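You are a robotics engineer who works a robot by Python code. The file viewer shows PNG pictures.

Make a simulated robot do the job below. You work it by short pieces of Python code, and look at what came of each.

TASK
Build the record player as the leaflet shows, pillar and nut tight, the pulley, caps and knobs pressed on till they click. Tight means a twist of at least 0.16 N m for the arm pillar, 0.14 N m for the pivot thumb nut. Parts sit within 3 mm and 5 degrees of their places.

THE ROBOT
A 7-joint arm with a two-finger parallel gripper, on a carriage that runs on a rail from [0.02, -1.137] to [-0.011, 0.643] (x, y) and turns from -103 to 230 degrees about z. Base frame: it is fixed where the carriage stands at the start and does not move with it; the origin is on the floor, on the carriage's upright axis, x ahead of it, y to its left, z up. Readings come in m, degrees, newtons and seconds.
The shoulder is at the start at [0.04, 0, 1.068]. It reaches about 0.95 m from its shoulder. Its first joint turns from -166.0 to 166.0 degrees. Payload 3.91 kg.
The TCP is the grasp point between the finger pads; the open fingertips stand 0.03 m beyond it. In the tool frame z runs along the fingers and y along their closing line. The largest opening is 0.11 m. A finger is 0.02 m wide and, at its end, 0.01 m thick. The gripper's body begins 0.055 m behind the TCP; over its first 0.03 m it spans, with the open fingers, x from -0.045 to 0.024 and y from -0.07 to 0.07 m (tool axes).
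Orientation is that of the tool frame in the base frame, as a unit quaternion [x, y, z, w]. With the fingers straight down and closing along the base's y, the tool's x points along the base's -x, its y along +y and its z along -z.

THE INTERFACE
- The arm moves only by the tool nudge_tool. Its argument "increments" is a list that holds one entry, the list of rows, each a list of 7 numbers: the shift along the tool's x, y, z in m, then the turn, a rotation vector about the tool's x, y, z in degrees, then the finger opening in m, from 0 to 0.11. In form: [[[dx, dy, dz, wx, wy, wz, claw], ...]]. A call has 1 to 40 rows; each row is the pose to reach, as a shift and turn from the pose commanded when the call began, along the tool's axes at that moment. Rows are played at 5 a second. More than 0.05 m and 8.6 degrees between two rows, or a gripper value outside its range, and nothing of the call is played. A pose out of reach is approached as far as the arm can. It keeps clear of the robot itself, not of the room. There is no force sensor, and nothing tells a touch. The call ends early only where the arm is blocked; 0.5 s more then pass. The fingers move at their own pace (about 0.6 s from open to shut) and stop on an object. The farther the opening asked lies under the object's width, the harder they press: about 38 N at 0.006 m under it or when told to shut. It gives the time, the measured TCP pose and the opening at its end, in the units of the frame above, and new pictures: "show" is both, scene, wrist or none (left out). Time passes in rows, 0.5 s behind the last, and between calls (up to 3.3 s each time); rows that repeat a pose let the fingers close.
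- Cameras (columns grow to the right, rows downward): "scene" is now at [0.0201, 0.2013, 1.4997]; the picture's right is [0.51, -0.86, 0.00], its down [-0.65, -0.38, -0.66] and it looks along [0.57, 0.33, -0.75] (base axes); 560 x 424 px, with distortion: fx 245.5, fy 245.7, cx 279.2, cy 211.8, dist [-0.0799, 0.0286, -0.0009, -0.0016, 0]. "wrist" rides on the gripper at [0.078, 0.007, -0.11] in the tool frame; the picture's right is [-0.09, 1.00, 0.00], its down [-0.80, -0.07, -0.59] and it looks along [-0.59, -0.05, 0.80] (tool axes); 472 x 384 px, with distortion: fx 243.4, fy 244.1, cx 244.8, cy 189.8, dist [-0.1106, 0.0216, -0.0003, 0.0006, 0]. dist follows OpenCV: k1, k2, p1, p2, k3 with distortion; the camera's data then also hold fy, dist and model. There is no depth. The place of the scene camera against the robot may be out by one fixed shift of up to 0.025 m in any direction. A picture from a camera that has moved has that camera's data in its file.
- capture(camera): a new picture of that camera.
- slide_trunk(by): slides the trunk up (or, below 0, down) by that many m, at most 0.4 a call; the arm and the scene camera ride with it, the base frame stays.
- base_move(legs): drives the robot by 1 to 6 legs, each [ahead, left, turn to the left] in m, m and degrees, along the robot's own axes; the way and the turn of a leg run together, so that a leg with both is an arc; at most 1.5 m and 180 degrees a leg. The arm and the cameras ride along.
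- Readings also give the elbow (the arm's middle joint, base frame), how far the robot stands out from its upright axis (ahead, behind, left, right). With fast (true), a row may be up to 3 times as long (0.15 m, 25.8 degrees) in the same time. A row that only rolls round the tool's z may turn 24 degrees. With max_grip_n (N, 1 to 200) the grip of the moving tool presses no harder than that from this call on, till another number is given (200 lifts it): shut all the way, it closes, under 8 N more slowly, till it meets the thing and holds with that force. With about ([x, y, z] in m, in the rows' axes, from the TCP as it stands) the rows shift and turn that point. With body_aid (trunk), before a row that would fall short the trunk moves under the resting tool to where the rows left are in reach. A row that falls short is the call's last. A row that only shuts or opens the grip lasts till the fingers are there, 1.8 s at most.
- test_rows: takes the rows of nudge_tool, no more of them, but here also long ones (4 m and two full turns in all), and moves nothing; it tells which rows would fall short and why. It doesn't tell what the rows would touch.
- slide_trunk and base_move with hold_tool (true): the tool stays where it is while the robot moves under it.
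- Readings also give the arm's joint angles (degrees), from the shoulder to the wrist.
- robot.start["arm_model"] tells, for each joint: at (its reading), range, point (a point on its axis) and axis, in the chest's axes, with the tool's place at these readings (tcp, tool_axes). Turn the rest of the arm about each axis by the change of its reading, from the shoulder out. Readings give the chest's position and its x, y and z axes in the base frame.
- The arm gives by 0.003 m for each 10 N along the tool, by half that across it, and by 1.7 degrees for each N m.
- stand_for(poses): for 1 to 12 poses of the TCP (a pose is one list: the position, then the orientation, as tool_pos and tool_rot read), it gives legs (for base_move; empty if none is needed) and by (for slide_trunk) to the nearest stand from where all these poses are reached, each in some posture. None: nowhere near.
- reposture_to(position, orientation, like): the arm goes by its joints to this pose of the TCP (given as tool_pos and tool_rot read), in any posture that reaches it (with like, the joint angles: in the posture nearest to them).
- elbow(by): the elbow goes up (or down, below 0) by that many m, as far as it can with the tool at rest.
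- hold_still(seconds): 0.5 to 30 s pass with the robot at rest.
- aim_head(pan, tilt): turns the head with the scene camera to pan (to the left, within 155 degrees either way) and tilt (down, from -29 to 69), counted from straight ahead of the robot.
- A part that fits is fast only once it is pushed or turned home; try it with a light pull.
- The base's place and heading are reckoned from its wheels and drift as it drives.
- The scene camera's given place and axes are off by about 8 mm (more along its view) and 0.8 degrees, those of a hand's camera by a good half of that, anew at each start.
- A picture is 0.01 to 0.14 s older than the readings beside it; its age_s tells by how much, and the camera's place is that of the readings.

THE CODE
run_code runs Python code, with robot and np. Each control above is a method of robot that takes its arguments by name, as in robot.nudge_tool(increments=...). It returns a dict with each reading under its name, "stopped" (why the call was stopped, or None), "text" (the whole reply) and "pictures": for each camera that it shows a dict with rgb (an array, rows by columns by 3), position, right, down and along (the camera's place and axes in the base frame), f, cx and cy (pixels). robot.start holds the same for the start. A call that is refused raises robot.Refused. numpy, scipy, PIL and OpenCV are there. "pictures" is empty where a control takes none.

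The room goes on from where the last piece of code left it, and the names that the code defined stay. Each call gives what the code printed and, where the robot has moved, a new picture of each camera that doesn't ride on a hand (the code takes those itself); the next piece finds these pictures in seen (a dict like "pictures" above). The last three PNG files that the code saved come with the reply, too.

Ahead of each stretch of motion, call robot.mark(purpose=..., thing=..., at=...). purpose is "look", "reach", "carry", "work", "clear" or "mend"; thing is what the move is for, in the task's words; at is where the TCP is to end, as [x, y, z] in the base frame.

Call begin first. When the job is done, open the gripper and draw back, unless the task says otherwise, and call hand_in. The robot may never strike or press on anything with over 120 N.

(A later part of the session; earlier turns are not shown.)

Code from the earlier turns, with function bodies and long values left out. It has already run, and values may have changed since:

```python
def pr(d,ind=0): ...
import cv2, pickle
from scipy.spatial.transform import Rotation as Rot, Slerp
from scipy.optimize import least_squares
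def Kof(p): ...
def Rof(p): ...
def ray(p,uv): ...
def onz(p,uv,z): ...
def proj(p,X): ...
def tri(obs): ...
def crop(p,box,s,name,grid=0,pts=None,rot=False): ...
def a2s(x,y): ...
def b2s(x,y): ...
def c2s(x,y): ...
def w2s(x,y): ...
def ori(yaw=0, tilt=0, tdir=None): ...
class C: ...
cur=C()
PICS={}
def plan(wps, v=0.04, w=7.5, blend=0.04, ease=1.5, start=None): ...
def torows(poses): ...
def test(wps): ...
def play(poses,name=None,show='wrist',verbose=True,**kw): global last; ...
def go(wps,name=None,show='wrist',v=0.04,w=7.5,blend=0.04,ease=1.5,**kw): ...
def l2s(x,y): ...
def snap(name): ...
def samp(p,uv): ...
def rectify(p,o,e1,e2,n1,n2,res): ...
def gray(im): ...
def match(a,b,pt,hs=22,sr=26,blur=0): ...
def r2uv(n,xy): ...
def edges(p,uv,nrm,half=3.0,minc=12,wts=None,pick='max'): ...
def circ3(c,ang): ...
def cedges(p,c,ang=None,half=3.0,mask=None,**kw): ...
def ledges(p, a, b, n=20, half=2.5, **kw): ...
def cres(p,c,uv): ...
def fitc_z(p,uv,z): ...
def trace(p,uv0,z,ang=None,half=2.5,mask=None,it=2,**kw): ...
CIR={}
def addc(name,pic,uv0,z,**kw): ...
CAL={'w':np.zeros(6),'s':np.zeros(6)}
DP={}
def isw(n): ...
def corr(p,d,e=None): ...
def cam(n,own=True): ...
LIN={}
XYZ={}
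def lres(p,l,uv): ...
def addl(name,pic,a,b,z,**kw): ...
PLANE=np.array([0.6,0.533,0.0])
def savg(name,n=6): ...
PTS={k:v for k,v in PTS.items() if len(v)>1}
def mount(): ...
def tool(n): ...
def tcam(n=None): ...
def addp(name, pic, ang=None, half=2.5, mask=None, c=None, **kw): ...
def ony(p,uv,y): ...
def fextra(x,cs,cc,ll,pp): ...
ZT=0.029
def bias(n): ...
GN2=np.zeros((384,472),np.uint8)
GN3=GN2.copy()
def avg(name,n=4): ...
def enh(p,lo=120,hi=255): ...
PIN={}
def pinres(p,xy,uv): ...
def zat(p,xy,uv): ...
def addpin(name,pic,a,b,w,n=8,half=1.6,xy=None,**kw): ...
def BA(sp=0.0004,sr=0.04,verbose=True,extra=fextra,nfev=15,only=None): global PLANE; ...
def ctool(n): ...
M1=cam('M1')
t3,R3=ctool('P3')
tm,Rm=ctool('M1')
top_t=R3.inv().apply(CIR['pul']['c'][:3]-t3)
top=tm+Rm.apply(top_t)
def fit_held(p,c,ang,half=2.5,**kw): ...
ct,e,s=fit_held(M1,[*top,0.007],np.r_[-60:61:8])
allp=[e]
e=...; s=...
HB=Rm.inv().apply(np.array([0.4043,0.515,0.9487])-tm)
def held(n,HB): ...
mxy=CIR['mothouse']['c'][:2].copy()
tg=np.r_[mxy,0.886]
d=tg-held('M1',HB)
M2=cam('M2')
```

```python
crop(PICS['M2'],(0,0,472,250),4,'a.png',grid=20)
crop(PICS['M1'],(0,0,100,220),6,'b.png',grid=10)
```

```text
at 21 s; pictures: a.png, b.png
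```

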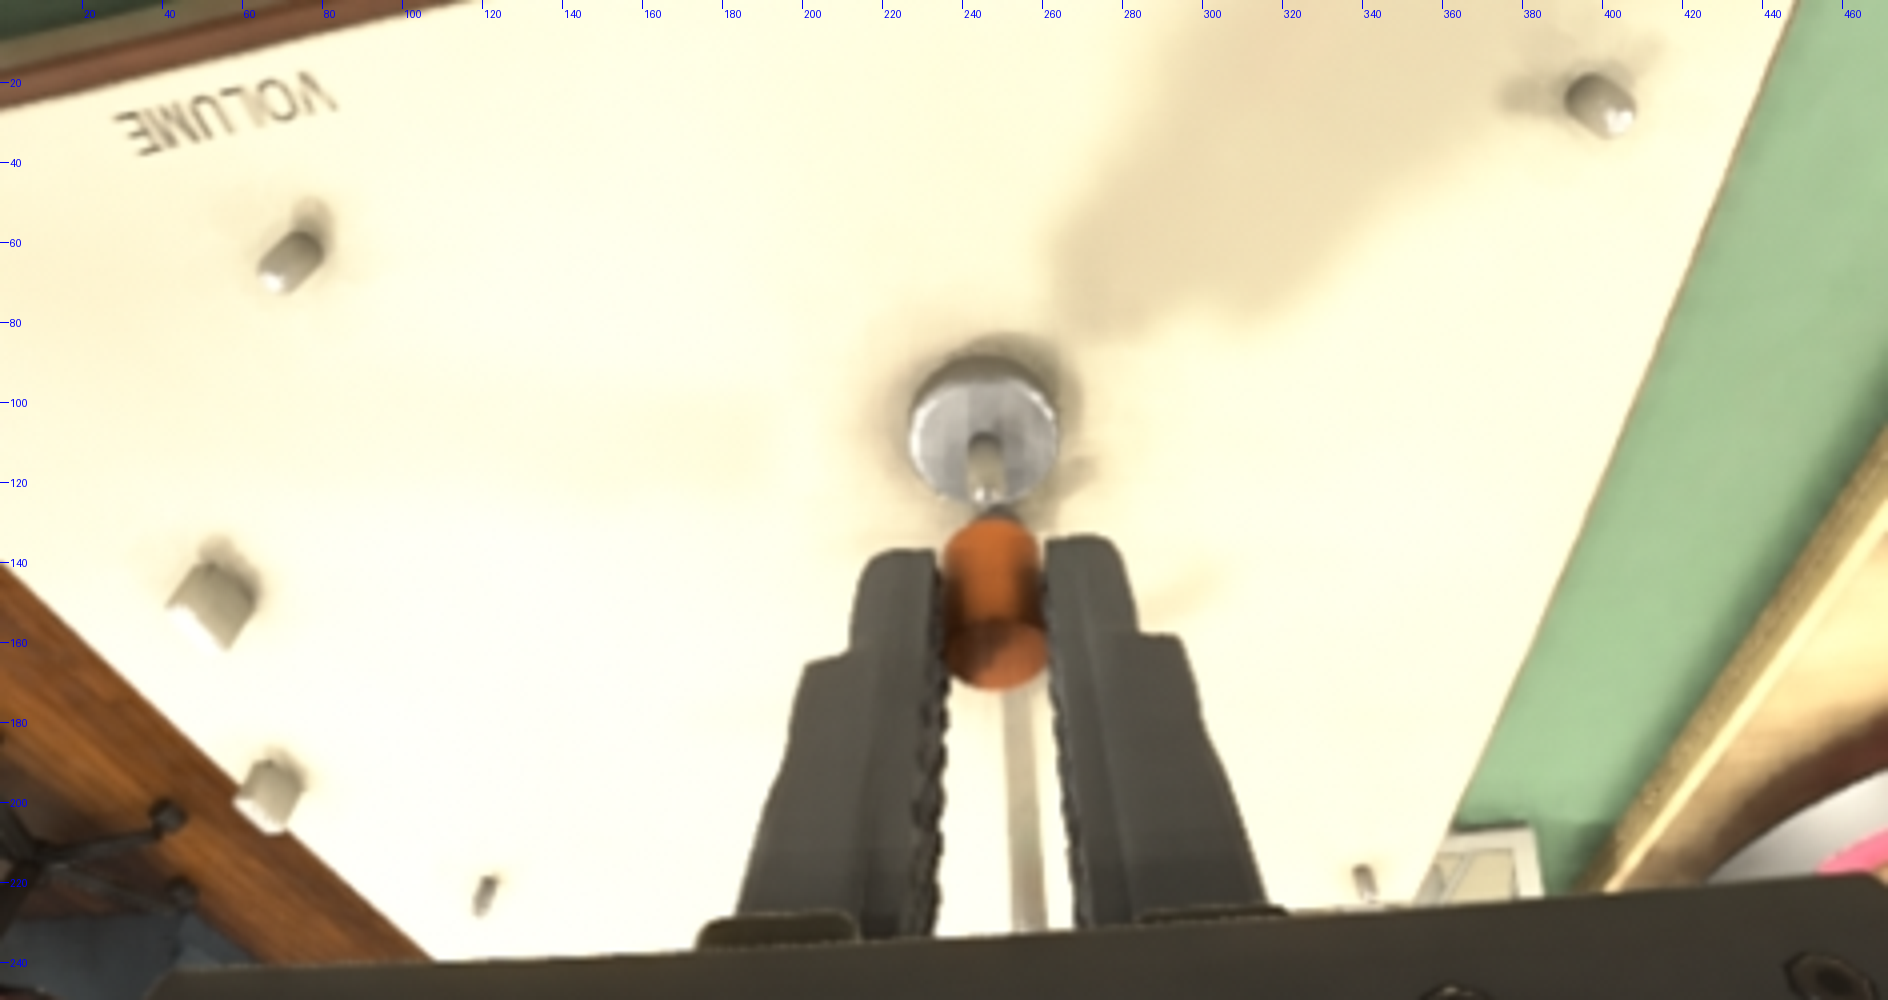

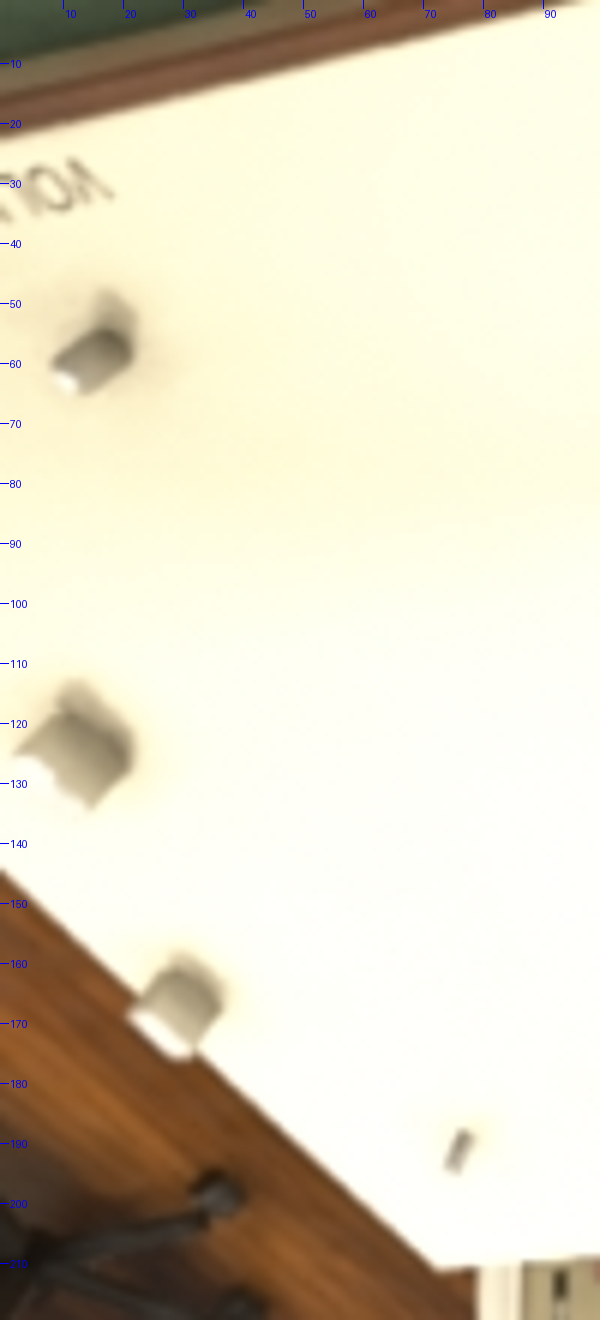

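```python
WB=(.33,.33,.33)
def addl2(name,pic,a,b,z,**kw): addl(name,pic,a,b,z,**kw)
addl('plfront','M1',(3,21.7),(88,1.6),0.85); addl('plfront','M2',(3,26),(108,1.8),0.85); addl('plfront','W1',(2,13.7),(50,1.5),0.85,half=1.5)
addl('plright','M1',(2,146),(19,162.5),0.85,n=8); e_=LIN['plright']['obs']['M1']; addl('plright','M1',(36,179),(68,207.5),0.85,n=12); LIN['plright']['obs']['M1']=np.vstack([e_,LIN['plright']['obs']['M1']])
addl('plright','M2',(2,141),(54,191),0.85,n=12); e_=LIN['plright']['obs']['M2']; addl('plright','M2',(75,210),(105,237),0.85,n=8); LIN['plright']['obs']['M2']=np.vstack([e_,LIN['plright']['obs']['M2']])
addl('plleft','M1',(266.7,3),(272,128),0.85,half=1.5); addl('plleft','M2',(445.5,3),(363,200),0.85,half=1.5); addl('plleft','W1',(95.5,3),(144.5,140),0.85,half=1.5)
addpin('spin','M2',(253.7,176),(256.3,228),7.8,n=12)
PIN['mot']['xy']=mxy.copy()
addpin('mot','M2',(245.6,112),(246,119),9,n=5)
addp('mothouse','M2',ang=np.r_[60:130:8,230:300:8,130:230:10],half=2)
addpin('vol','M2',(73.5,62.5),(69.5,66.7),10,n=4,xy=onz(cam('M2'),(75.5,61),0.85)[:2]); addpin('vol','M1',(16.5,58.3),(12.8,60.8),8,n=4)
addpin('spd','M2',(398,24.2),(401,26.5),12.5,n=4,xy=onz(cam('M2'),(396,23),0.85)[:2]); addpin('spd','M1',(232.7,17),(232.7,20.5),7.5,n=4); addpin('spd','W1',(80,25.3),(77,25.3),6,n=4,half=1.2)
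PTS['volO']={'M1':(7,30.3),'M2':(68.2,25.3)}
BA(sp=0.0006,only=['M1','M2','W1','mothouse','spin','idl','mot','vol','spd','plfront','plleft','plright','volO'])
print('held',held('M2',HB), held('M1',HB))
M2=cam('M2'); crop(M2,(215,80,280,180),14,'a.png',grid=10,pts=np.vstack([proj(M2,circ3(CIR['mothouse']['c'],np.arange(0,360,20))),proj(M2,circ3([*CIR['mothouse']['c'][:2],0.8714,0.0025],np.arange(0,360,45))),proj(M2,circ3([*held('M2',HB),0.007],np.arange(90,270,15)))]))
```

```text
plfront M1 [ 1.6005 -0.3533  0.85  ] 20 0.06
plfront M2 [ 1.6016 -0.354   0.85  ] 20 0.06
plfront W1 [-1.5418  0.3532  0.85  ] 20 0.07
plright M1 [0.0305 0.2023 0.85  ] 8 0.04
plright M1 [0.0245 0.2052 0.85  ] 12 0.04
plright M2 [0.0262 0.2019 0.85  ] 12 0.04
plright M2 [0.0275 0.2012 0.85  ] 8 0.04
plleft M1 [0.0291 0.525  0.85  ] 20 0.11
plleft M2 [0.0294 0.5248 0.85  ] 20 0.09
plleft W1 [0.0306 0.525  0.85  ] 20 0.05
spin M2 12 w px 7.82 mm 6.39 res -0.13 0.09
mot M2 4 w px 9.16 mm 5.92 res 0.16 0.06
mothouse M2 [0.414  0.4211 0.857  0.0127] d mm [0.9 0.1 0.  0.5] 26 0.52
vol M2 4 w px 11.43 mm 6.32 res 0.54 0.01
vol M1 4 w px 8.67 mm 6.57 res 0.24 0.05
spd M2 4 w px 13.35 mm 6.72 res -0.16 0.01
spd M1 4 w px 7.38 mm 5.24 res -0.37 0.1
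spd W1 4 w px 5.99 mm 6.05 res -0.01 0.02
it 7 cost 374 w mm [-1.6693  2.7075 18.1318] deg [-0.0656  0.014  -0.2489] sd [0.19 0.31 0.66] [0.059 0.058 0.054]
  dp M1 [-0.12  0.    0.92] [-0.01 -0.    0.03]
  dp M2 [ 0.03  0.03 -0.38] [ 0.   -0.   -0.03]
  dp W1 [ 0.59  0.   -0.1 ] [ 0.   -0.01 -0.  ]
  c mothouse [0.413  0.4211 0.8578 0.0123] [0.7 0.5 0.9 0.1]
  l plfront [ 1.602  -0.3541  0.8493] [2.8 1.4 1.5]
  l plright [0.0259 0.1408 0.8068] [ 5.3 47.8 33.4]
  l plleft [0.0295 0.5249 0.8493] [2.5 1.2 0.9]
  p volO [0.3501 0.3267 0.8503] [0.8 1.9 2.4]
  q spin [0.482  0.4229] [0.8 0.5]
  q idl [0.4372 0.4218] [0.7 0.6]
  q mot [0.4132 0.421 ] [0.8 0.5]
  q vol [0.3701 0.3194] [0.9 1.6]
  q spd [0.3665 0.5097] [0.6 0.4]
big {'mat_T1': 14, 'mat_W1': 11, 'rec_M1': 15, 'teal_W1': 12, 'teal_M1': 19, 'platter_T1': 15, 'pul_P2': 12, 'mothouse_M1': 38, 'mothouse_M2': 101}
held [0.4126 0.4215 0.8881] [0.4043 0.5151 0.9492]
at 21 s; pictures: a.png
```

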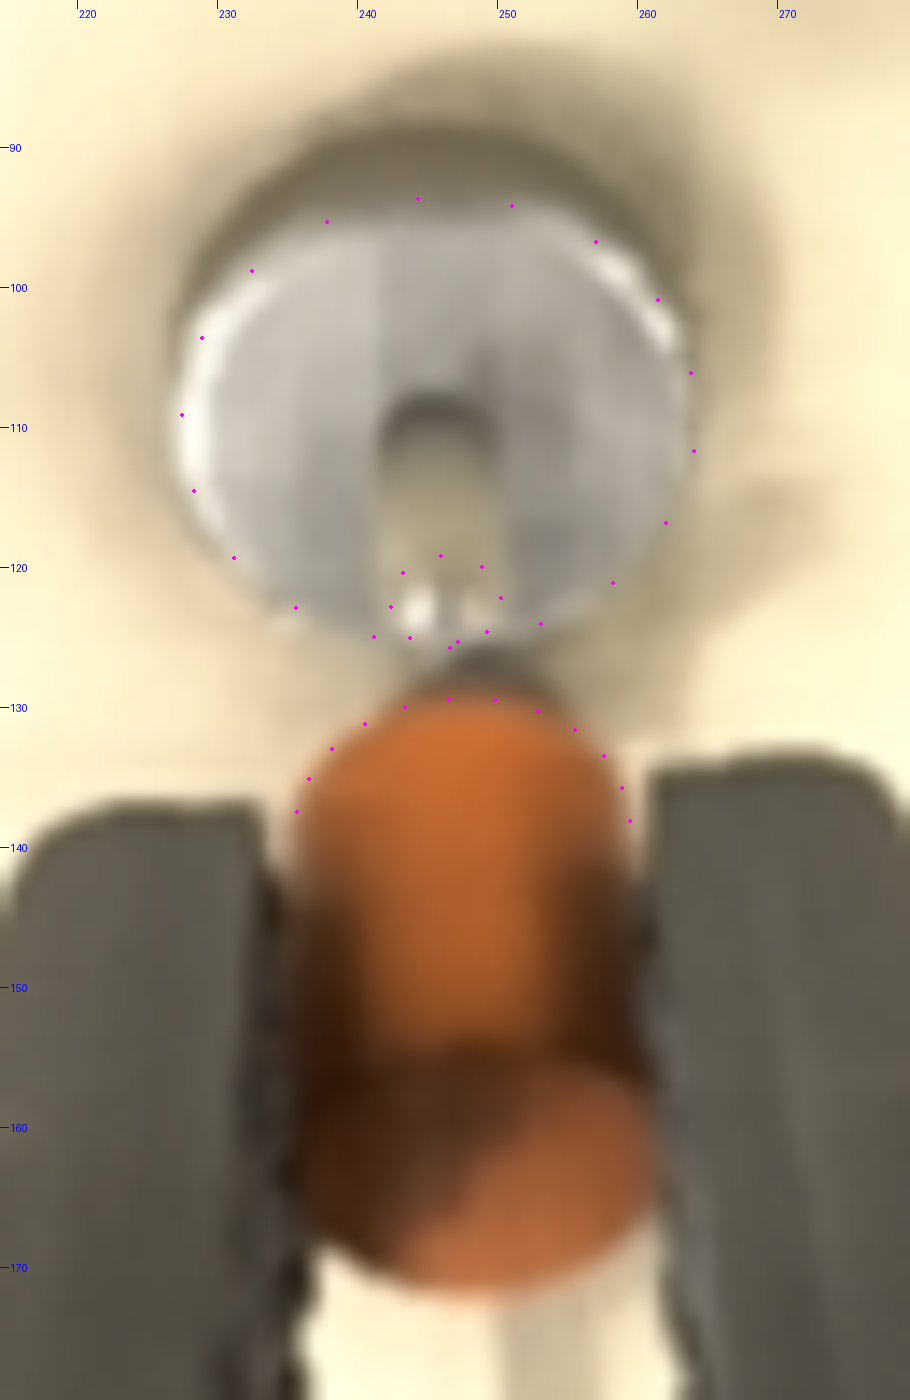

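```python
import inspect
LINKS=[('plz',[('l','plfront'),('l','plleft'),('l','plright')],lambda V:np.array([(V[('l','plfront')][2]-V[('l','plleft')][2])/1e-4,(V[('l','plright')][2]-V[('l','plleft')][2])/1e-4,np.cos(V[('l','plfront')][0]-V[('l','plleft')][0])/3e-4,np.sin(V[('l','plright')][0]-V[('l','plleft')][0])/3e-4]))]
def BA(sp=0.0006,sr=0.05,verbose=True,extra=fextra,nfev=15,only=None):
    global PLANE
    cn=[k for k in CIR if len(CIR[k]['obs'])>1 or CIR[k].get('use')]; ln=[k for k in LIN if len(LIN[k]['obs'])>1]; pn=[k for k in PTS if not k.startswith('lf')]; lf=[k for k in PTS if k.startswith('lf')]; qn=[k for k in PIN if len(PIN[k]['obs'])>1]
    pics=sorted({n for k in PTS for n in PTS[k]}|{n for k in cn for n in CIR[k]['obs']}|{n for k in ln for n in LIN[k]['obs']}|{n for k in qn for n in PIN[k]['obs']})
    wp=[n for n in pics if isw(n)]
    for k in pn:
        if k not in XYZ: XYZ[k]=tri([(cam(n),uv) for n,uv in PTS[k].items()])[0]
    V={'w':CAL['w'],'s':CAL['s'],'pl':PLANE}
    V.update({('dp',n):DP.get(n,np.zeros(6)) for n in wp}); V.update({('c',k):CIR[k]['c'] for k in cn}); V.update({('l',k):LIN[k]['l'] for k in ln}); V.update({('p',k):XYZ[k] for k in pn}); V.update({('q',k):PIN[k]['xy'] for k in qn})
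    V={k:np.array(v,float) for k,v in V.items()}
    off={};i=0
    for k in V: off[k]=i; i+=len(V[k])
    N=i
    def ck(n): return ['w',('dp',n)] if isw(n) else ['s']
    cache={}
    def gc(n,V):
        key=(n,)+tuple(V[k].tobytes() for k in ck(n))
        if key not in cache: cache[key]=corr(PICS[n],*[V[k] for k in ck(n)])
        return cache[key]
    B=[('priorw',['w'],lambda V:V['w']/np.r_[0.005,0.005,0.015,[0.009]*3]),('priors',['s'],lambda V:V['s']/np.r_[[0.02]*3,[0.014]*3])]
    B+=[('prior'+a,b,c) for a,b,c in LINKS if all(k in V for k in b)]
    for n in wp: B.append(('dp_'+n,[('dp',n)],lambda V,n=n:V[('dp',n)]/np.r_[[PICS[n].get('sp',sp)]*3,[np.radians(sr)]*3]))
    lfu={n:(np.array([i for i,k in enumerate(lf) if n in PTS[k]]),np.array([PTS[k][n] for k in lf if n in PTS[k]])) for n in ('L1','L2','W1')}
    def lfr(V,n):
        c2=gc('L2',V); d=ray(c2,lfu['L2'][1]); oo=c2['position']; x=V['pl']; nn=np.array([1,-x[2],-x[1]]); k0=x[0]-x[1]*0.8-x[2]*0.4
        X=oo+d*((k0-oo@nn)/(d@nn))[:,None]; return (proj(gc(n,V),X[lfu[n][0]])-lfu[n][1]).ravel()/0.5
    for n in ('L1','W1'): B.append(('lf_'+n,['w','pl',('dp','L2'),('dp',n)],lambda V,n=n:lfr(V,n)))
    for k in cn:
        for n,e in CIR[k]['obs'].items(): B.append((k+'_'+n,ck(n)+[('c',k)],lambda V,n=n,k=k,e=e:cres(gc(n,V),V[('c',k)],e)/(0.15*np.sqrt(max(len(e),5)/4))))
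        if 'r' in CIR[k]: B.append((k+'_r',[('c',k)],lambda V,k=k:(V[('c',k)][3:]-CIR[k]['r'])/0.0002))
    for k in ln:
        for n,e in LIN[k]['obs'].items(): B.append((k+'_'+n,ck(n)+[('l',k)],lambda V,n=n,k=k,e=e:lres(gc(n,V),V[('l',k)],e)/(0.2*np.sqrt(len(e)/2))))
    for k in pn:
        for n,uv in PTS[k].items(): B.append((k+'_'+n,ck(n)+[('p',k)],lambda V,n=n,k=k,uv=uv:(proj(gc(n,V),V[('p',k)])-np.array(uv))/0.35))
    for k in qn:
        for n,e in PIN[k]['obs'].items(): B.append((k+'_'+n,ck(n)+[('q',k)],lambda V,n=n,k=k,e=e:pinres(gc(n,V),V[('q',k)],e)/(0.2*np.sqrt(len(e)))))
    if extra: B.append(('fing',['w'],lambda V:np.concatenate(list(extra(V['w'],0,0,0,0).values()))))
    for it in range(nfev):
        H=np.zeros((N,N));g=np.zeros(N);cost=0;rms={}
        for nm,ks,f in B:
            r=f(V); J=[];ix=[]
            for k in ks:
                v0=V[k]
                for j in range(len(v0)):
                    v=v0.copy(); v[j]+=1e-6; V[k]=v; J.append((f(V)-r)/1e-6); ix.append(off[k]+j)
                V[k]=v0
            J=np.array(J).T; q=(r**2).sum(); wt=1/np.sqrt(1+q/max(9,1.0*len(r))) if not nm.startswith('prior') else 1
            H[np.ix_(ix,ix)]+=wt*J.T@J; g[ix]+=wt*J.T@r; cost+=q; rms[nm]=q
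        H+=np.eye(N)*1e2; dx=-np.linalg.solve(H,g); cache.clear()
        for k in V: V[k]=V[k]+dx[off[k]:off[k]+len(V[k])]
        if np.abs(dx).max()<2e-5: break
    sd=np.sqrt(np.diag(np.linalg.inv(H))); S={k:sd[off[k]:off[k]+len(V[k])] for k in V}
    CAL['w'],CAL['s'],PLANE=V['w'],V['s'],V['pl']
    print('it',it,'cost',round(cost),'w mm',V['w'][:3]*1e3,'deg',np.degrees(V['w'][3:]))
    for k in V:
        if isinstance(k,str): continue
        t,n=k
        if t=='dp': DP[n]=V[k]
        if t=='c': CIR[n]['c']=V[k]
        if t=='l': LIN[n]['l']=V[k]
        if t=='p': XYZ[n]=V[k]
        if t=='q': PIN[n]['xy']=V[k]
        if verbose and (only is None or n in only):
            if t=='dp': print('  dp',n,np.round(V[k][:3]*1e3,2),np.round(np.degrees(V[k][3:]),2))
            else: print(' ',t,n,V[k],np.round(S[k]*1e3,1))
    print('big',{k:round(float(v)) for k,v in rms.items() if v>12})
LIN['plright']['l']=np.array([0.0295,0.2015,0.8493])
CIR['mothouse']['obs']={}
M2=cam('M2'); M1=cam('M1')
CIR['motbase']={'c':np.array([0.4131,0.421,0.8494,0.0125]),'obs':{'M2':cedges(M2,[0.4131,0.421,0.8494,0.0125],np.r_[125:236:8],1.8,wts=WB),'M1':cedges(M1,[0.4131,0.421,0.8494,0.0125],np.r_[90:200:10],1.5,wts=WB)}}
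LINKS.append(('mb',[('c','motbase'),('l','plleft'),('q','mot')],lambda V:np.r_[V[('c','motbase')][2]-V[('l','plleft')][2],V[('c','motbase')][:2]-V[('q','mot')]]/1e-4))
BA(only=['M1','M2','W1','motbase','spin','idl','mot','vol','spd','plfront','plleft','plright','volO'])
h=held('M2',HB); print('held',h,'track err',(ctool('M2')[0]-PICS['M2']['cp'])*1e3)
mxy=PIN['mot']['xy']; d=np.r_[mxy,0.8745]-h; print(d)
go([(cur.p+d,None,None,0.008)],'M3'); avg('M3')
print('held',held('M3',HB))
crop(PICS['M3'],(0,0,472,250),4,'a.png',grid=20)
```

```text
it 2 cost 251 w mm [-1.7562  2.7394 18.1191] deg [-0.0531  0.0434 -0.2388]
  dp M1 [-0.02  0.05  1.02] [-0.03  0.    0.02]
  dp M2 [-0.11  0.1  -0.66] [ 0.03  0.01 -0.01]
  dp W1 [ 0.57 -0.16 -0.1 ] [-0.   -0.02  0.  ]
  c motbase [0.4134 0.4208 0.8494 0.0126] [0.7 0.5 0.9 0.3]
  l plfront [ 1.6004 -0.3535  0.8494] [1.6 1.1 0.9]
  l plright [0.0296 0.2008 0.8494] [1.7 1.6 0.9]
  l plleft [0.0296 0.5249 0.8494] [1.6 0.9 0.9]
  p volO [0.3499 0.3273 0.8507] [0.8 1.6 2.1]
  q spin [0.482 0.423] [0.8 0.5]
  q idl [0.4372 0.422 ] [0.7 0.6]
  q mot [0.4134 0.4209] [0.7 0.5]
  q vol [0.3705 0.3185] [0.9 1.5]
  q spd [0.3664 0.5099] [0.6 0.4]
big {'teal_M1': 12, 'motbase_M2': 48, 'motbase_M1': 39}
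held [0.4124 0.4215 0.8878] track err [-0.733   0.4822  0.344 ]
[ 0.0009 -0.0006 -0.0133]
M3 t 22.1 pos [0.4089 0.4209 0.9084] err mm [-0.8  0.6 -0.6] rot err [0.   0.18 0.  ] gap 0.0139 J [23.1, 22.8, -9.9, 128.7, 36.8, 19.8, -65.9] chest z 1.0681
held [0.4141 0.4216 0.8736]
at 22 s; pictures: scene, a.png
```

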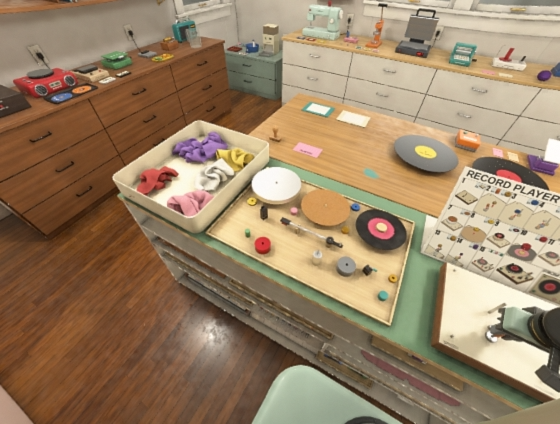

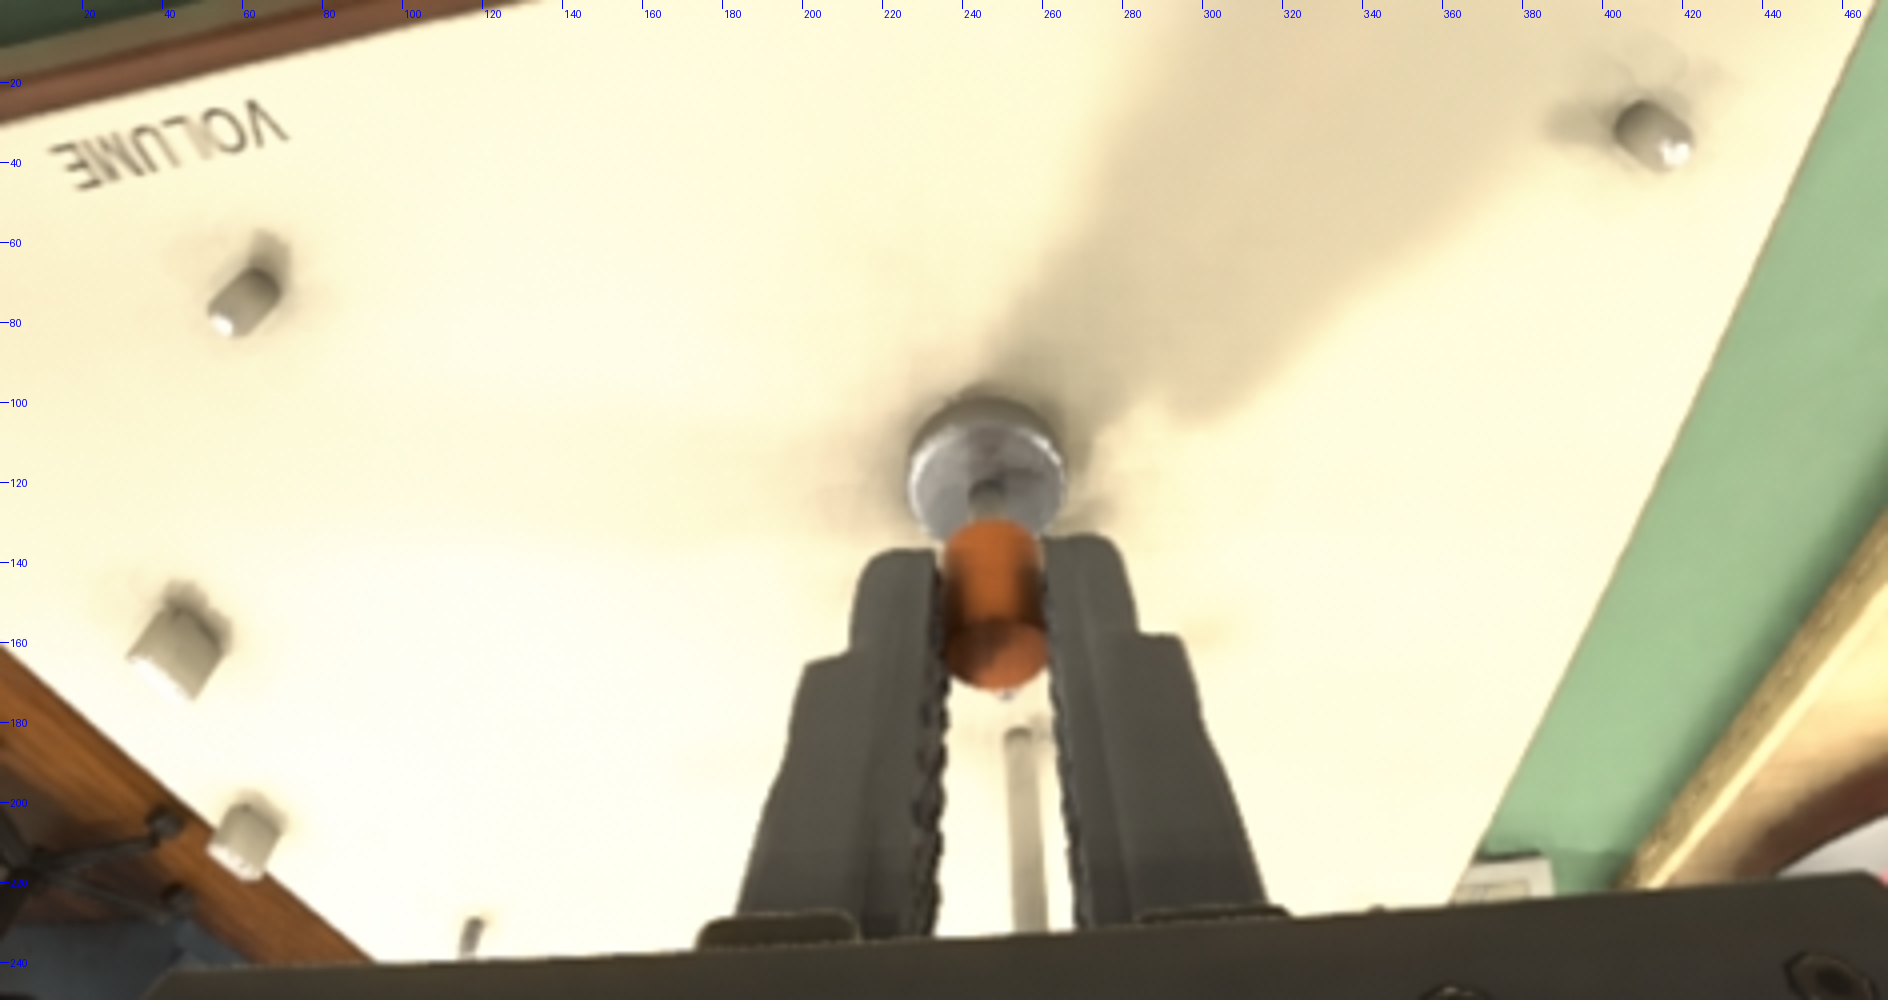

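```python
def gmask(gap,extra=None):
    m=np.zeros((384,472),np.uint8); t=tcam()
    for s in(-1,1):
        for (y0,y1,z0,z1) in [(-0.001,0.013,0,0.031),(-0.001,0.018,-0.05,0.003)]:
            X=np.array([[x,s*(gap/2+y),z] for x in(-0.011,0.0115) for y in(y0,y1) for z in np.linspace(z0,z1,4)])
            cv2.fillConvexPoly(m,cv2.convexHull(proj(t,X).astype(np.int32)),1)
    cv2.fillPoly(m,[np.array([(0,246),(38,234),(472,210),(472,384),(0,384)],np.int32)],1)
    if extra is not None:
        for X in extra: cv2.fillConvexPoly(m,cv2.convexHull(proj(t,X).astype(np.int32)),1)
    return cv2.dilate(m,np.ones((7,7)))
def vis(p,X,mask):
    X=np.array(X).reshape(-1,3); c=(X-p['position'])@Rof(p); uv=proj(p,X).reshape(-1,2); h,w=p['rgb'].shape[:2]
    ok=(c[:,2]>0.03)&(np.hypot(c[:,0],c[:,1])<1.6*c[:,2])&(uv[:,0]>3)&(uv[:,0]<w-4)&(uv[:,1]>3)&(uv[:,1]<h-4)
    if mask is not None: ok&=mask[np.clip(uv[:,1],0,h-1).astype(int),np.clip(uv[:,0],0,w-1).astype(int)]==0
    return uv,ok
def lpts(l,s): return np.outer(s,[np.cos(l[0]),np.sin(l[0]),0])+np.array([-np.sin(l[0])*l[1],np.cos(l[0])*l[1],l[2]])
def autoline(p,name,rng,mask,half=2.5,wts=WB,inward=None):
    l=LIN[name]['l']; s=np.arange(rng[0],rng[1],0.004); X=lpts(l,s); uv,ok=vis(p,X,mask)
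    if ok.sum()<3: return None
    tg=proj(p,lpts(l,s+1e-4))-uv; n=np.c_[tg[:,1],-tg[:,0]]; n/=np.linalg.norm(n,axis=1)[:,None]
    if inward is not None: n*=np.sign(((proj(p,X+1e-3*np.array(inward))-uv)*n).sum(1))[:,None]
    e,_=edges(p,uv[ok],n[ok],half,wts=wts,minc=15)
    if len(e)<4: return None
    r=lres(p,l,e); t=np.arange(len(e))
    keep=np.ones(len(e),bool)
    for i in range(4):
        f=np.polyval(np.polyfit(t[keep],r[keep],1),t); keep=np.abs(r-f)<max(0.25,2.5*np.median(np.abs(r-f)))
    return e[keep]
def autopin(p,xy,z0,z1,r,mask,half=2.0):
    z=np.linspace(z0,z1,max(4,int((z1-z0)/0.003))); X=np.c_[np.tile(xy,(len(z),1)),z]; uv,ok=vis(p,X,mask)
    if ok.sum()<2: return None
    v=X[0]-p['position']; lat=np.array([-v[1],v[0],0]); lat/=np.linalg.norm(lat)
    tg=proj(p,X+[0,0,1e-4])-uv; n=np.c_[tg[:,1],-tg[:,0]]; n/=np.linalg.norm(n,axis=1)[:,None]
    w=np.abs(((proj(p,X+r*lat)-uv)*n).sum(1))[:,None]
    a,i1=edges(p,(uv+n*w)[ok],n[ok],half,minc=6); b,i2=edges(p,(uv-n*w)[ok],-n[ok],half,minc=6)
    k,j1,j2=np.intersect1d(i1,i2,return_indices=True)
    if len(k)<2: return None
    wd=np.linalg.norm(a[j1]-b[j2],axis=1); g=np.abs(wd-2*w[ok][k,0])<1.6
    return ((a[j1]+b[j2])/2)[g] if g.sum()>=2 else None
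ACT={'lines':{'plfront':((0.20,0.52),(1,0,0)),'plright':((0.345,0.59),(0,1,0)),'plleft':((0.36,0.60),(0,-1,0))},'pins':{'spin':(0.856,0.906),'vol':(0.853,0.858),'spd':(0.853,0.858),'idl':(0.864,0.875),'mot':(0.860,0.867)},'circ':{}}
def locate(n,extra=None,keep=True,skip=(),sp=0.0008,sr=0.06,half=2.5,verbose=True):
    mask=gmask(PICS[n]['gap'],extra); DP.setdefault(n,np.zeros(6))
    for it in range(2):
        p=cam(n); O=[]; hf=half if it==0 else 1.6
        for k,(rng,inw) in ACT['lines'].items():
            if k in skip: continue
            l=LIN[k]['l']; sg=np.sign(np.cos(l[0])+np.sin(l[0])); e=autoline(p,k,sorted((sg*rng[0],sg*rng[1])),mask,hf,inward=inw)
            if e is not None: O.append(('l',k,e))
        for k,(z0,z1) in ACT['pins'].items():
            if k in skip: continue
            e=autopin(p,PIN[k]['xy'],z0,z1,0.003,mask,min(hf,2.0))
            if e is not None: O.append(('q',k,e))
        for k,ang in ACT['circ'].items():
            if k in skip: continue
            c=CIR[k]['c']; a=np.array(ang,float); uv,ok=vis(p,circ3(c,a),mask)
            if ok.sum()<6: continue
            e=cedges(p,c,a[ok],hf)
            if len(e)>=6:
                r=cres(p,c,e); 
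                if it==1: e=e[np.abs(r)<0.7]
                if len(e)>=6: O.append(('c',k,e))
        def blk(d):
            q=corr(PICS[n],CAL['w'],d); out={'dp':d/np.r_[[sp]*3,[np.radians(sr)]*3]}
            for t,k,e in O:
                out[k]=lres(q,LIN[k]['l'],e)/(0.2*np.sqrt(len(e)/2)) if t=='l' else pinres(q,PIN[k]['xy'],e)/(0.25*np.sqrt(len(e))) if t=='q' else cres(q,CIR[k]['c'],e)/(0.2*np.sqrt(len(e)/4))
            return out
        s=least_squares(lambda d:np.concatenate(list(blk(d).values())),DP[n],x_scale=1e-3,loss='soft_l1',f_scale=1.0); DP[n]=s.x
    sd=np.sqrt(np.diag(np.linalg.inv(s.jac.T@s.jac))); b=blk(s.x)
    if keep:
        for t,k,e in O:
            if (b[k]**2).sum()<10: {'l':LIN,'q':PIN,'c':CIR}[t][k]['obs'][n]=e
    if verbose: print('locate',n,np.round(s.x[:3]*1e3,2),np.round(np.degrees(s.x[3:]),2),'sd',np.round(sd[:3]*1e3,2),{k:(len(b[k]),round(float((b[k]**2).sum()),1)) for k in b},'track',np.round((ctool(n)[0]-PICS[n]['cp'])*1e3,2))
    return O
def cylpts(HB,ax,r,h):
    a=np.cross(ax,[0,1,0]); a/=np.linalg.norm(a); b=np.cross(ax,a); t=np.radians(np.arange(0,360,20))
    ring=r*(np.outer(np.cos(t),a)+np.outer(np.sin(t),b)); return np.vstack([HB+ring,HB+ring+h*np.array(ax)])
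AX=Rm.inv().apply([0,0,1]); HX=[cylpts(HB,AX,0.007,0.02)]
O=locate('M3',HX); print('held',held('M3',HB),'target',mxy)
M3=cam('M3')
crop(M3,(215,90,280,190),12,'a.png',grid=10,pts=np.vstack([proj(M3,circ3(CIR['motbase']['c'],np.arange(90,280,20))),proj(M3,circ3([*mxy,0.8574,0.003],np.arange(90,271,30))),proj(M3,circ3([*held('M3',HB),0.007],np.arange(90,271,15)))]))
```

```text
locate M3 [-0.96 -0.37  0.06] [-0.02  0.01 -0.02] sd [0.08 0.16 0.13] {'dp': (6, 1.9), 'plfront': (16, 0.3), 'plright': (22, 0.2), 'plleft': (47, 0.4), 'spin': (9, 0.4), 'vol': (4, 0.1), 'spd': (4, 0.1)} track [-1.    0.77 -0.5 ]
held [0.4131 0.4213 0.8737] target [0.4134 0.4209]
at 22 s; pictures: a.png
```

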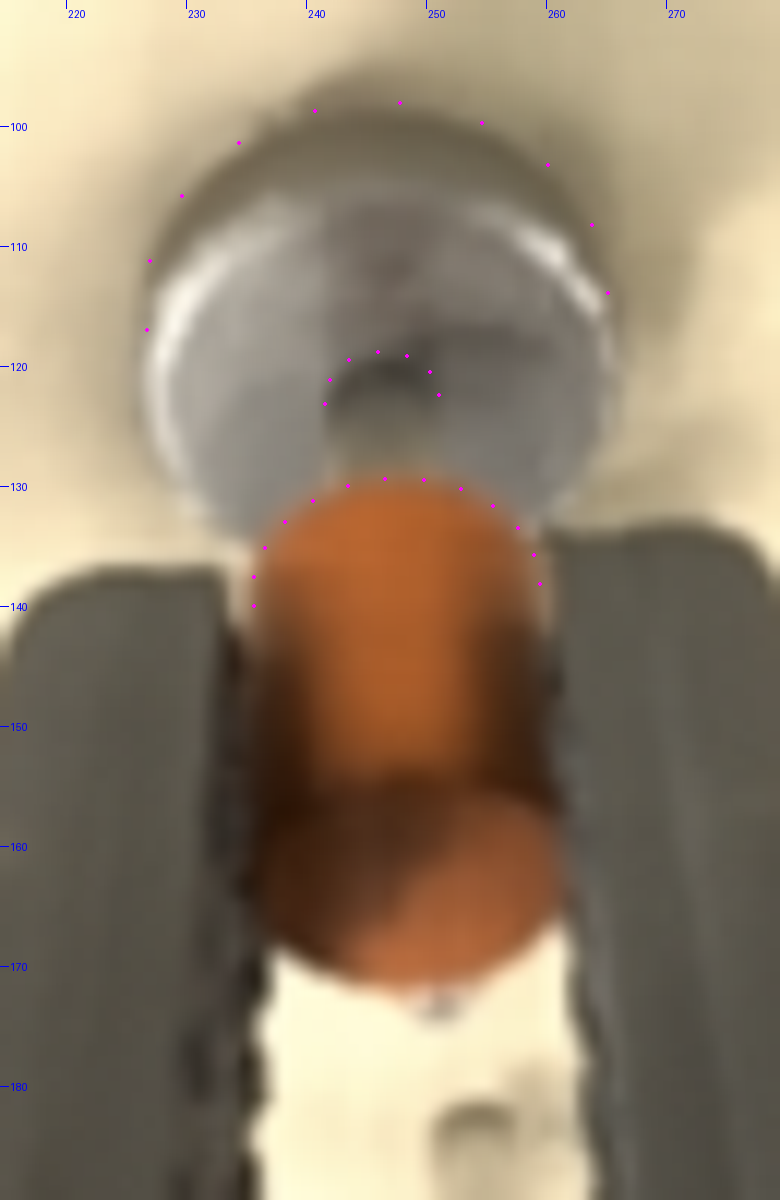

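```python
h=held('M3',HB); d=np.r_[mxy+[0.0001,0],0.8554]-h
robot.mark(purpose='work',thing='motor pulley',at=list(cur.p+d))
go([(cur.p+d*[1,1,0.1],None,None,0.002),(cur.p+d,None,None,0.003)],'M4',blend=0); avg('M4')
O=locate('M4',HX); print('held',held('M4',HB))
def showheld(n,r,pts=None,box=(205,90,295,190),s=11,f='a.png'):
    p=cam(n); P=[proj(p,circ3([*held(n,HB),r],np.arange(0,360,15)))]
    if pts is not None: P+=[proj(p,x) for x in pts]
    crop(p,box,s,f,grid=10,pts=np.vstack(P))
showheld('M4',0.007,[circ3(CIR['motbase']['c'],np.arange(90,280,20))])
```

```text
M4 t 23.9 pos [0.4095 0.4201 0.8943] err mm [-0.6  0.1  3.6] rot err [0.11 0.18 0.01] gap 0.0139 J [25.6, 24.9, -7.3, 128.8, 38.9, 17.6, -68.5] chest z 1.0675
locate M4 [-0.57 -0.86 -1.06] [-0.07  0.01 -0.  ] sd [0.06 0.14 0.11] {'dp': (6, 4.8), 'plfront': (19, 0.6), 'plright': (13, 0.4), 'plleft': (37, 0.4), 'spin': (5, 0.0), 'vol': (4, 1.0), 'spd': (4, 0.1), 'idl': (3, 1.1)} track [-2.06  0.96  2.43]
held [0.4124 0.4211 0.8583]
at 24 s; pictures: scene, a.png
```

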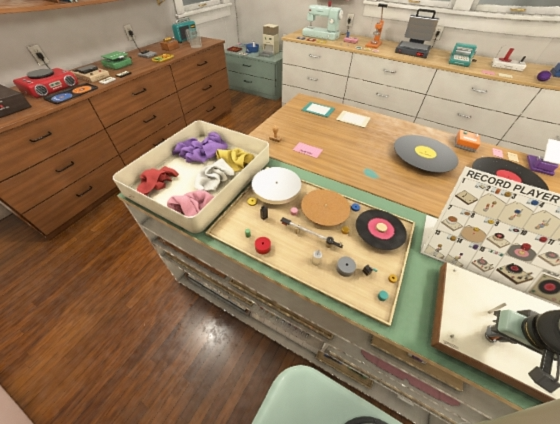

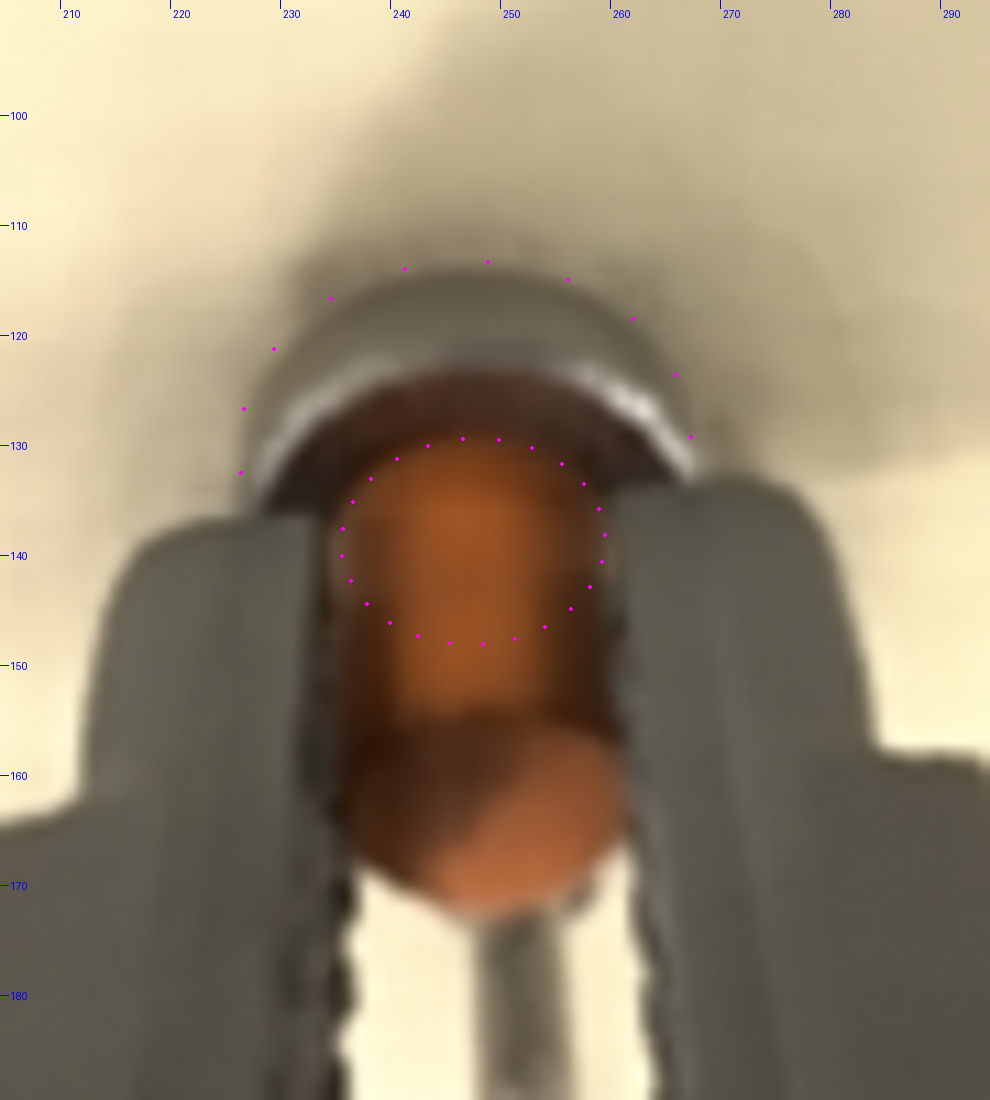

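```python
p0=cur.p.copy()
go([(p0+[0.0008,0,-0.006],None,None,0.002)],'M5',blend=0); avg('M5')
O=locate('M5',HX,keep=False); print('held',held('M5',HB))
showheld('M5',0.007,[circ3(CIR['motbase']['c'],np.arange(90,280,20))])
```

```text
M5 t 25.0 pos [0.4101 0.4212 0.8929] err mm [-0.8  1.2  8.2] rot err [-0.01 -0.17  0.11] gap 0.014 J [26.1, 25.1, -6.6, 128.9, 39.4, 17.1, -69.2] chest z 1.0675
locate M5 [ 0.27 -0.4   0.78] [-0.05 -0.01 -0.01] sd [0.06 0.13 0.11] {'dp': (6, 2.1), 'plfront': (19, 0.6), 'plright': (13, 0.2), 'plleft': (36, 0.3), 'spin': (4, 0.0), 'vol': (4, 1.1), 'spd': (4, 0.3), 'idl': (3, 1.1)} track [-2.56  1.    7.31]
held [0.4128 0.4211 0.8572]
at 25 s; pictures: scene, a.png
```

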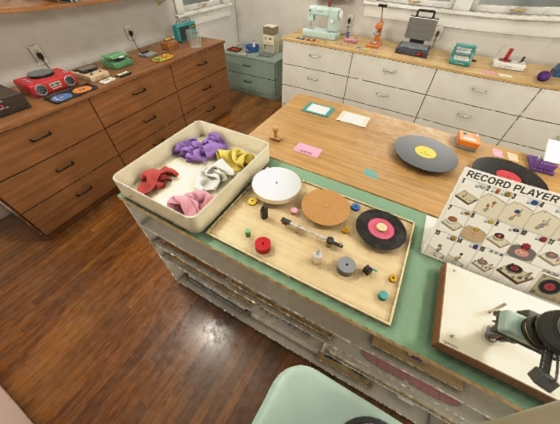

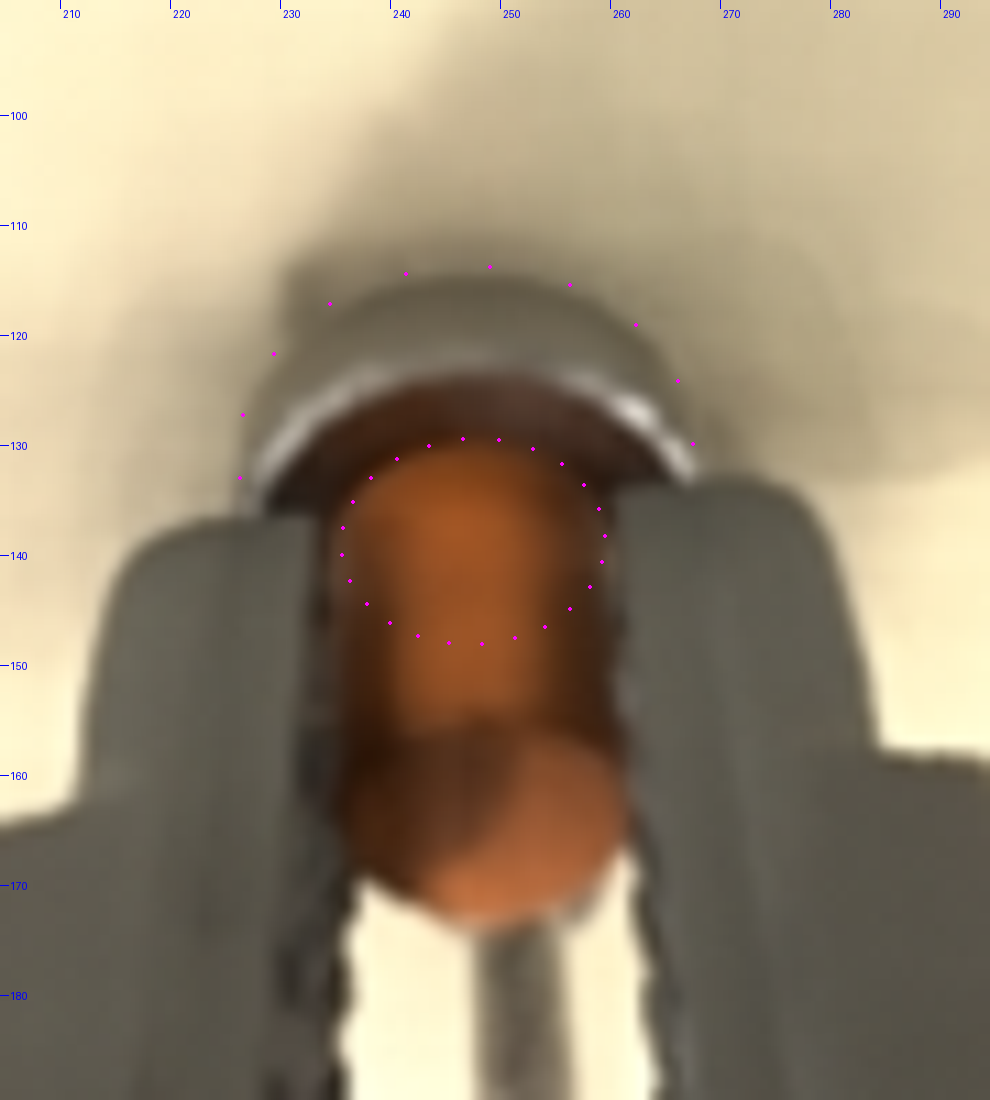

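```python
t5=ctool('M5')[0]
go([(t5+[0.001,-0.0008,0.0005+0.0025],None,None,0.004)],'M6',blend=0); avg('M6')
O=locate('M6',HX,keep=False); print('held',held('M6',HB))
showheld('M6',0.007,[circ3(CIR['motbase']['c'],np.arange(90,280,20))])
```

```text
M6 t 26.1 pos [0.4102 0.4211 0.893 ] err mm [ 0.9  0.9 -2.1] rot err [-0.11  0.07 -0.01] gap 0.0139 J [25.8, 24.8, -6.9, 129.0, 39.0, 17.2, -68.7] chest z 1.0674
locate M6 [-0.73  0.26  0.54] [-0.04 -0.   -0.  ] sd [0.06 0.13 0.11] {'dp': (6, 1.8), 'plfront': (17, 0.5), 'plright': (13, 0.2), 'plleft': (37, 0.3), 'spin': (4, 0.0), 'vol': (4, 0.8), 'spd': (4, 0.3), 'idl': (3, 1.2)} track [-0.92  0.78 -3.02]
held [0.4128 0.4211 0.8572]
at 26 s; pictures: scene, a.png
```

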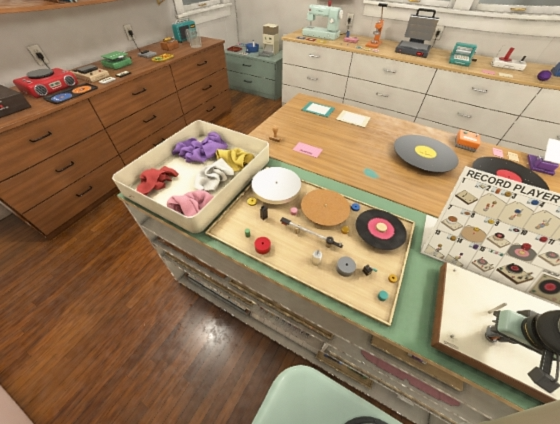

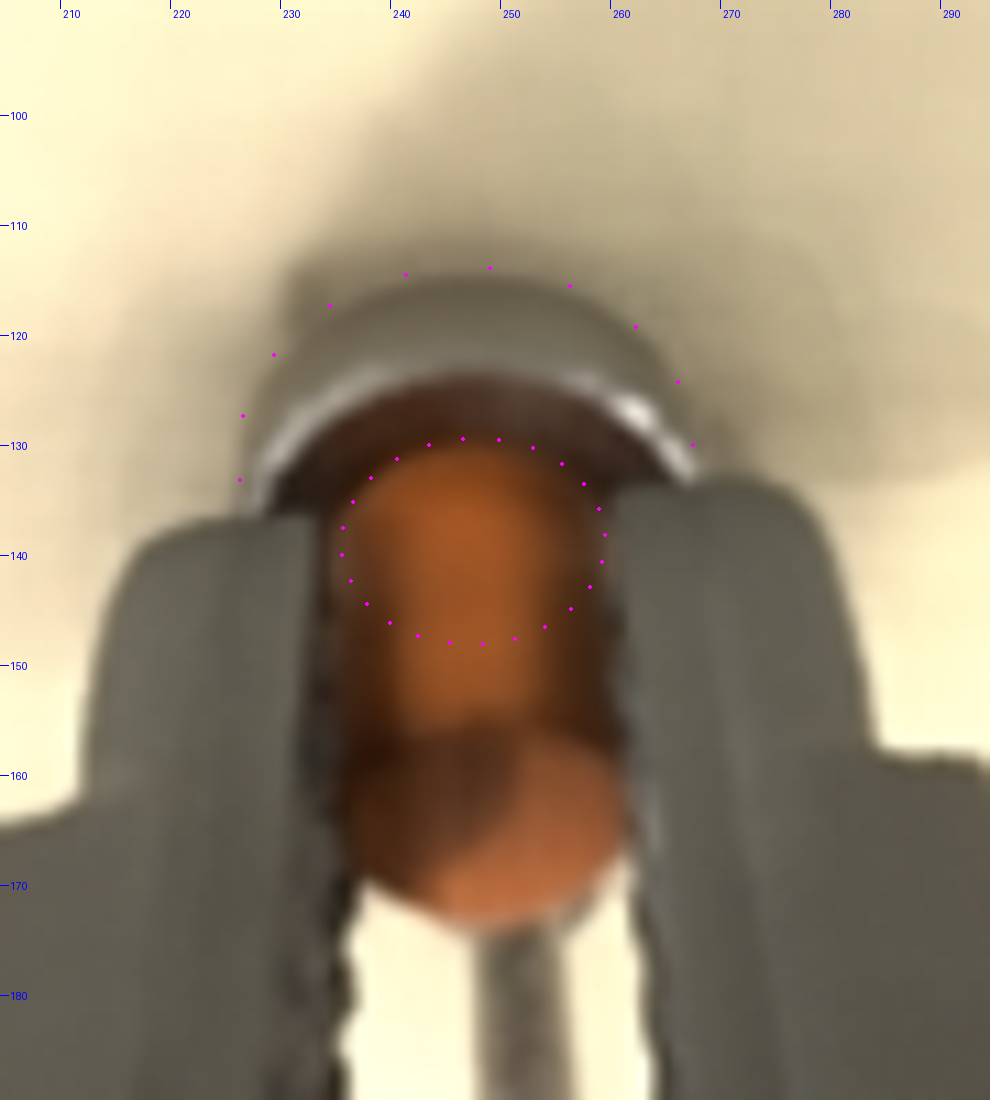

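```python
ACT['pins'].pop('mot')
robot.mark(purpose='clear',thing='motor pulley',at=list(cur.p+[0,0,0.04]))
pn=cur.p+[0,0,-0.0025]
play([(pn,cur.R,0.026)],show='none',verbose=False)
cb=CIR['bush']['c']; Rb=ori(-88,0); pg=np.array([cb[0],cb[1],0.807+ZT])
robot.mark(purpose='reach',thing='bearing bush',at=list(pg))
go([(pn+[-0.005,0,0.05],None,0.028,0.025),([0.45,0.60,0.95],ori(-65,4),0.038),(pg+[0,0,0.05],Rb,0.038),(pg,Rb,0.038,0.018)],'B1',w=8.2); avg('B1')
B1=cam('B1'); crop(B1,(0,0,472,250),4,'a.png',grid=20,pts=proj(B1,circ3(cb,np.arange(0,360,15))))
```

```text
B1 t 30.4 pos [0.4752 0.672  0.8367] err mm [-2.1 -0.1  0.7] rot err [0.08 0.08 0.11] gap 0.0382 J [-33.2, 42.3, -33.3, 117.1, 42.6, 33.1, 57.3] chest z 1.0678
at 30 s; pictures: scene, a.png
```

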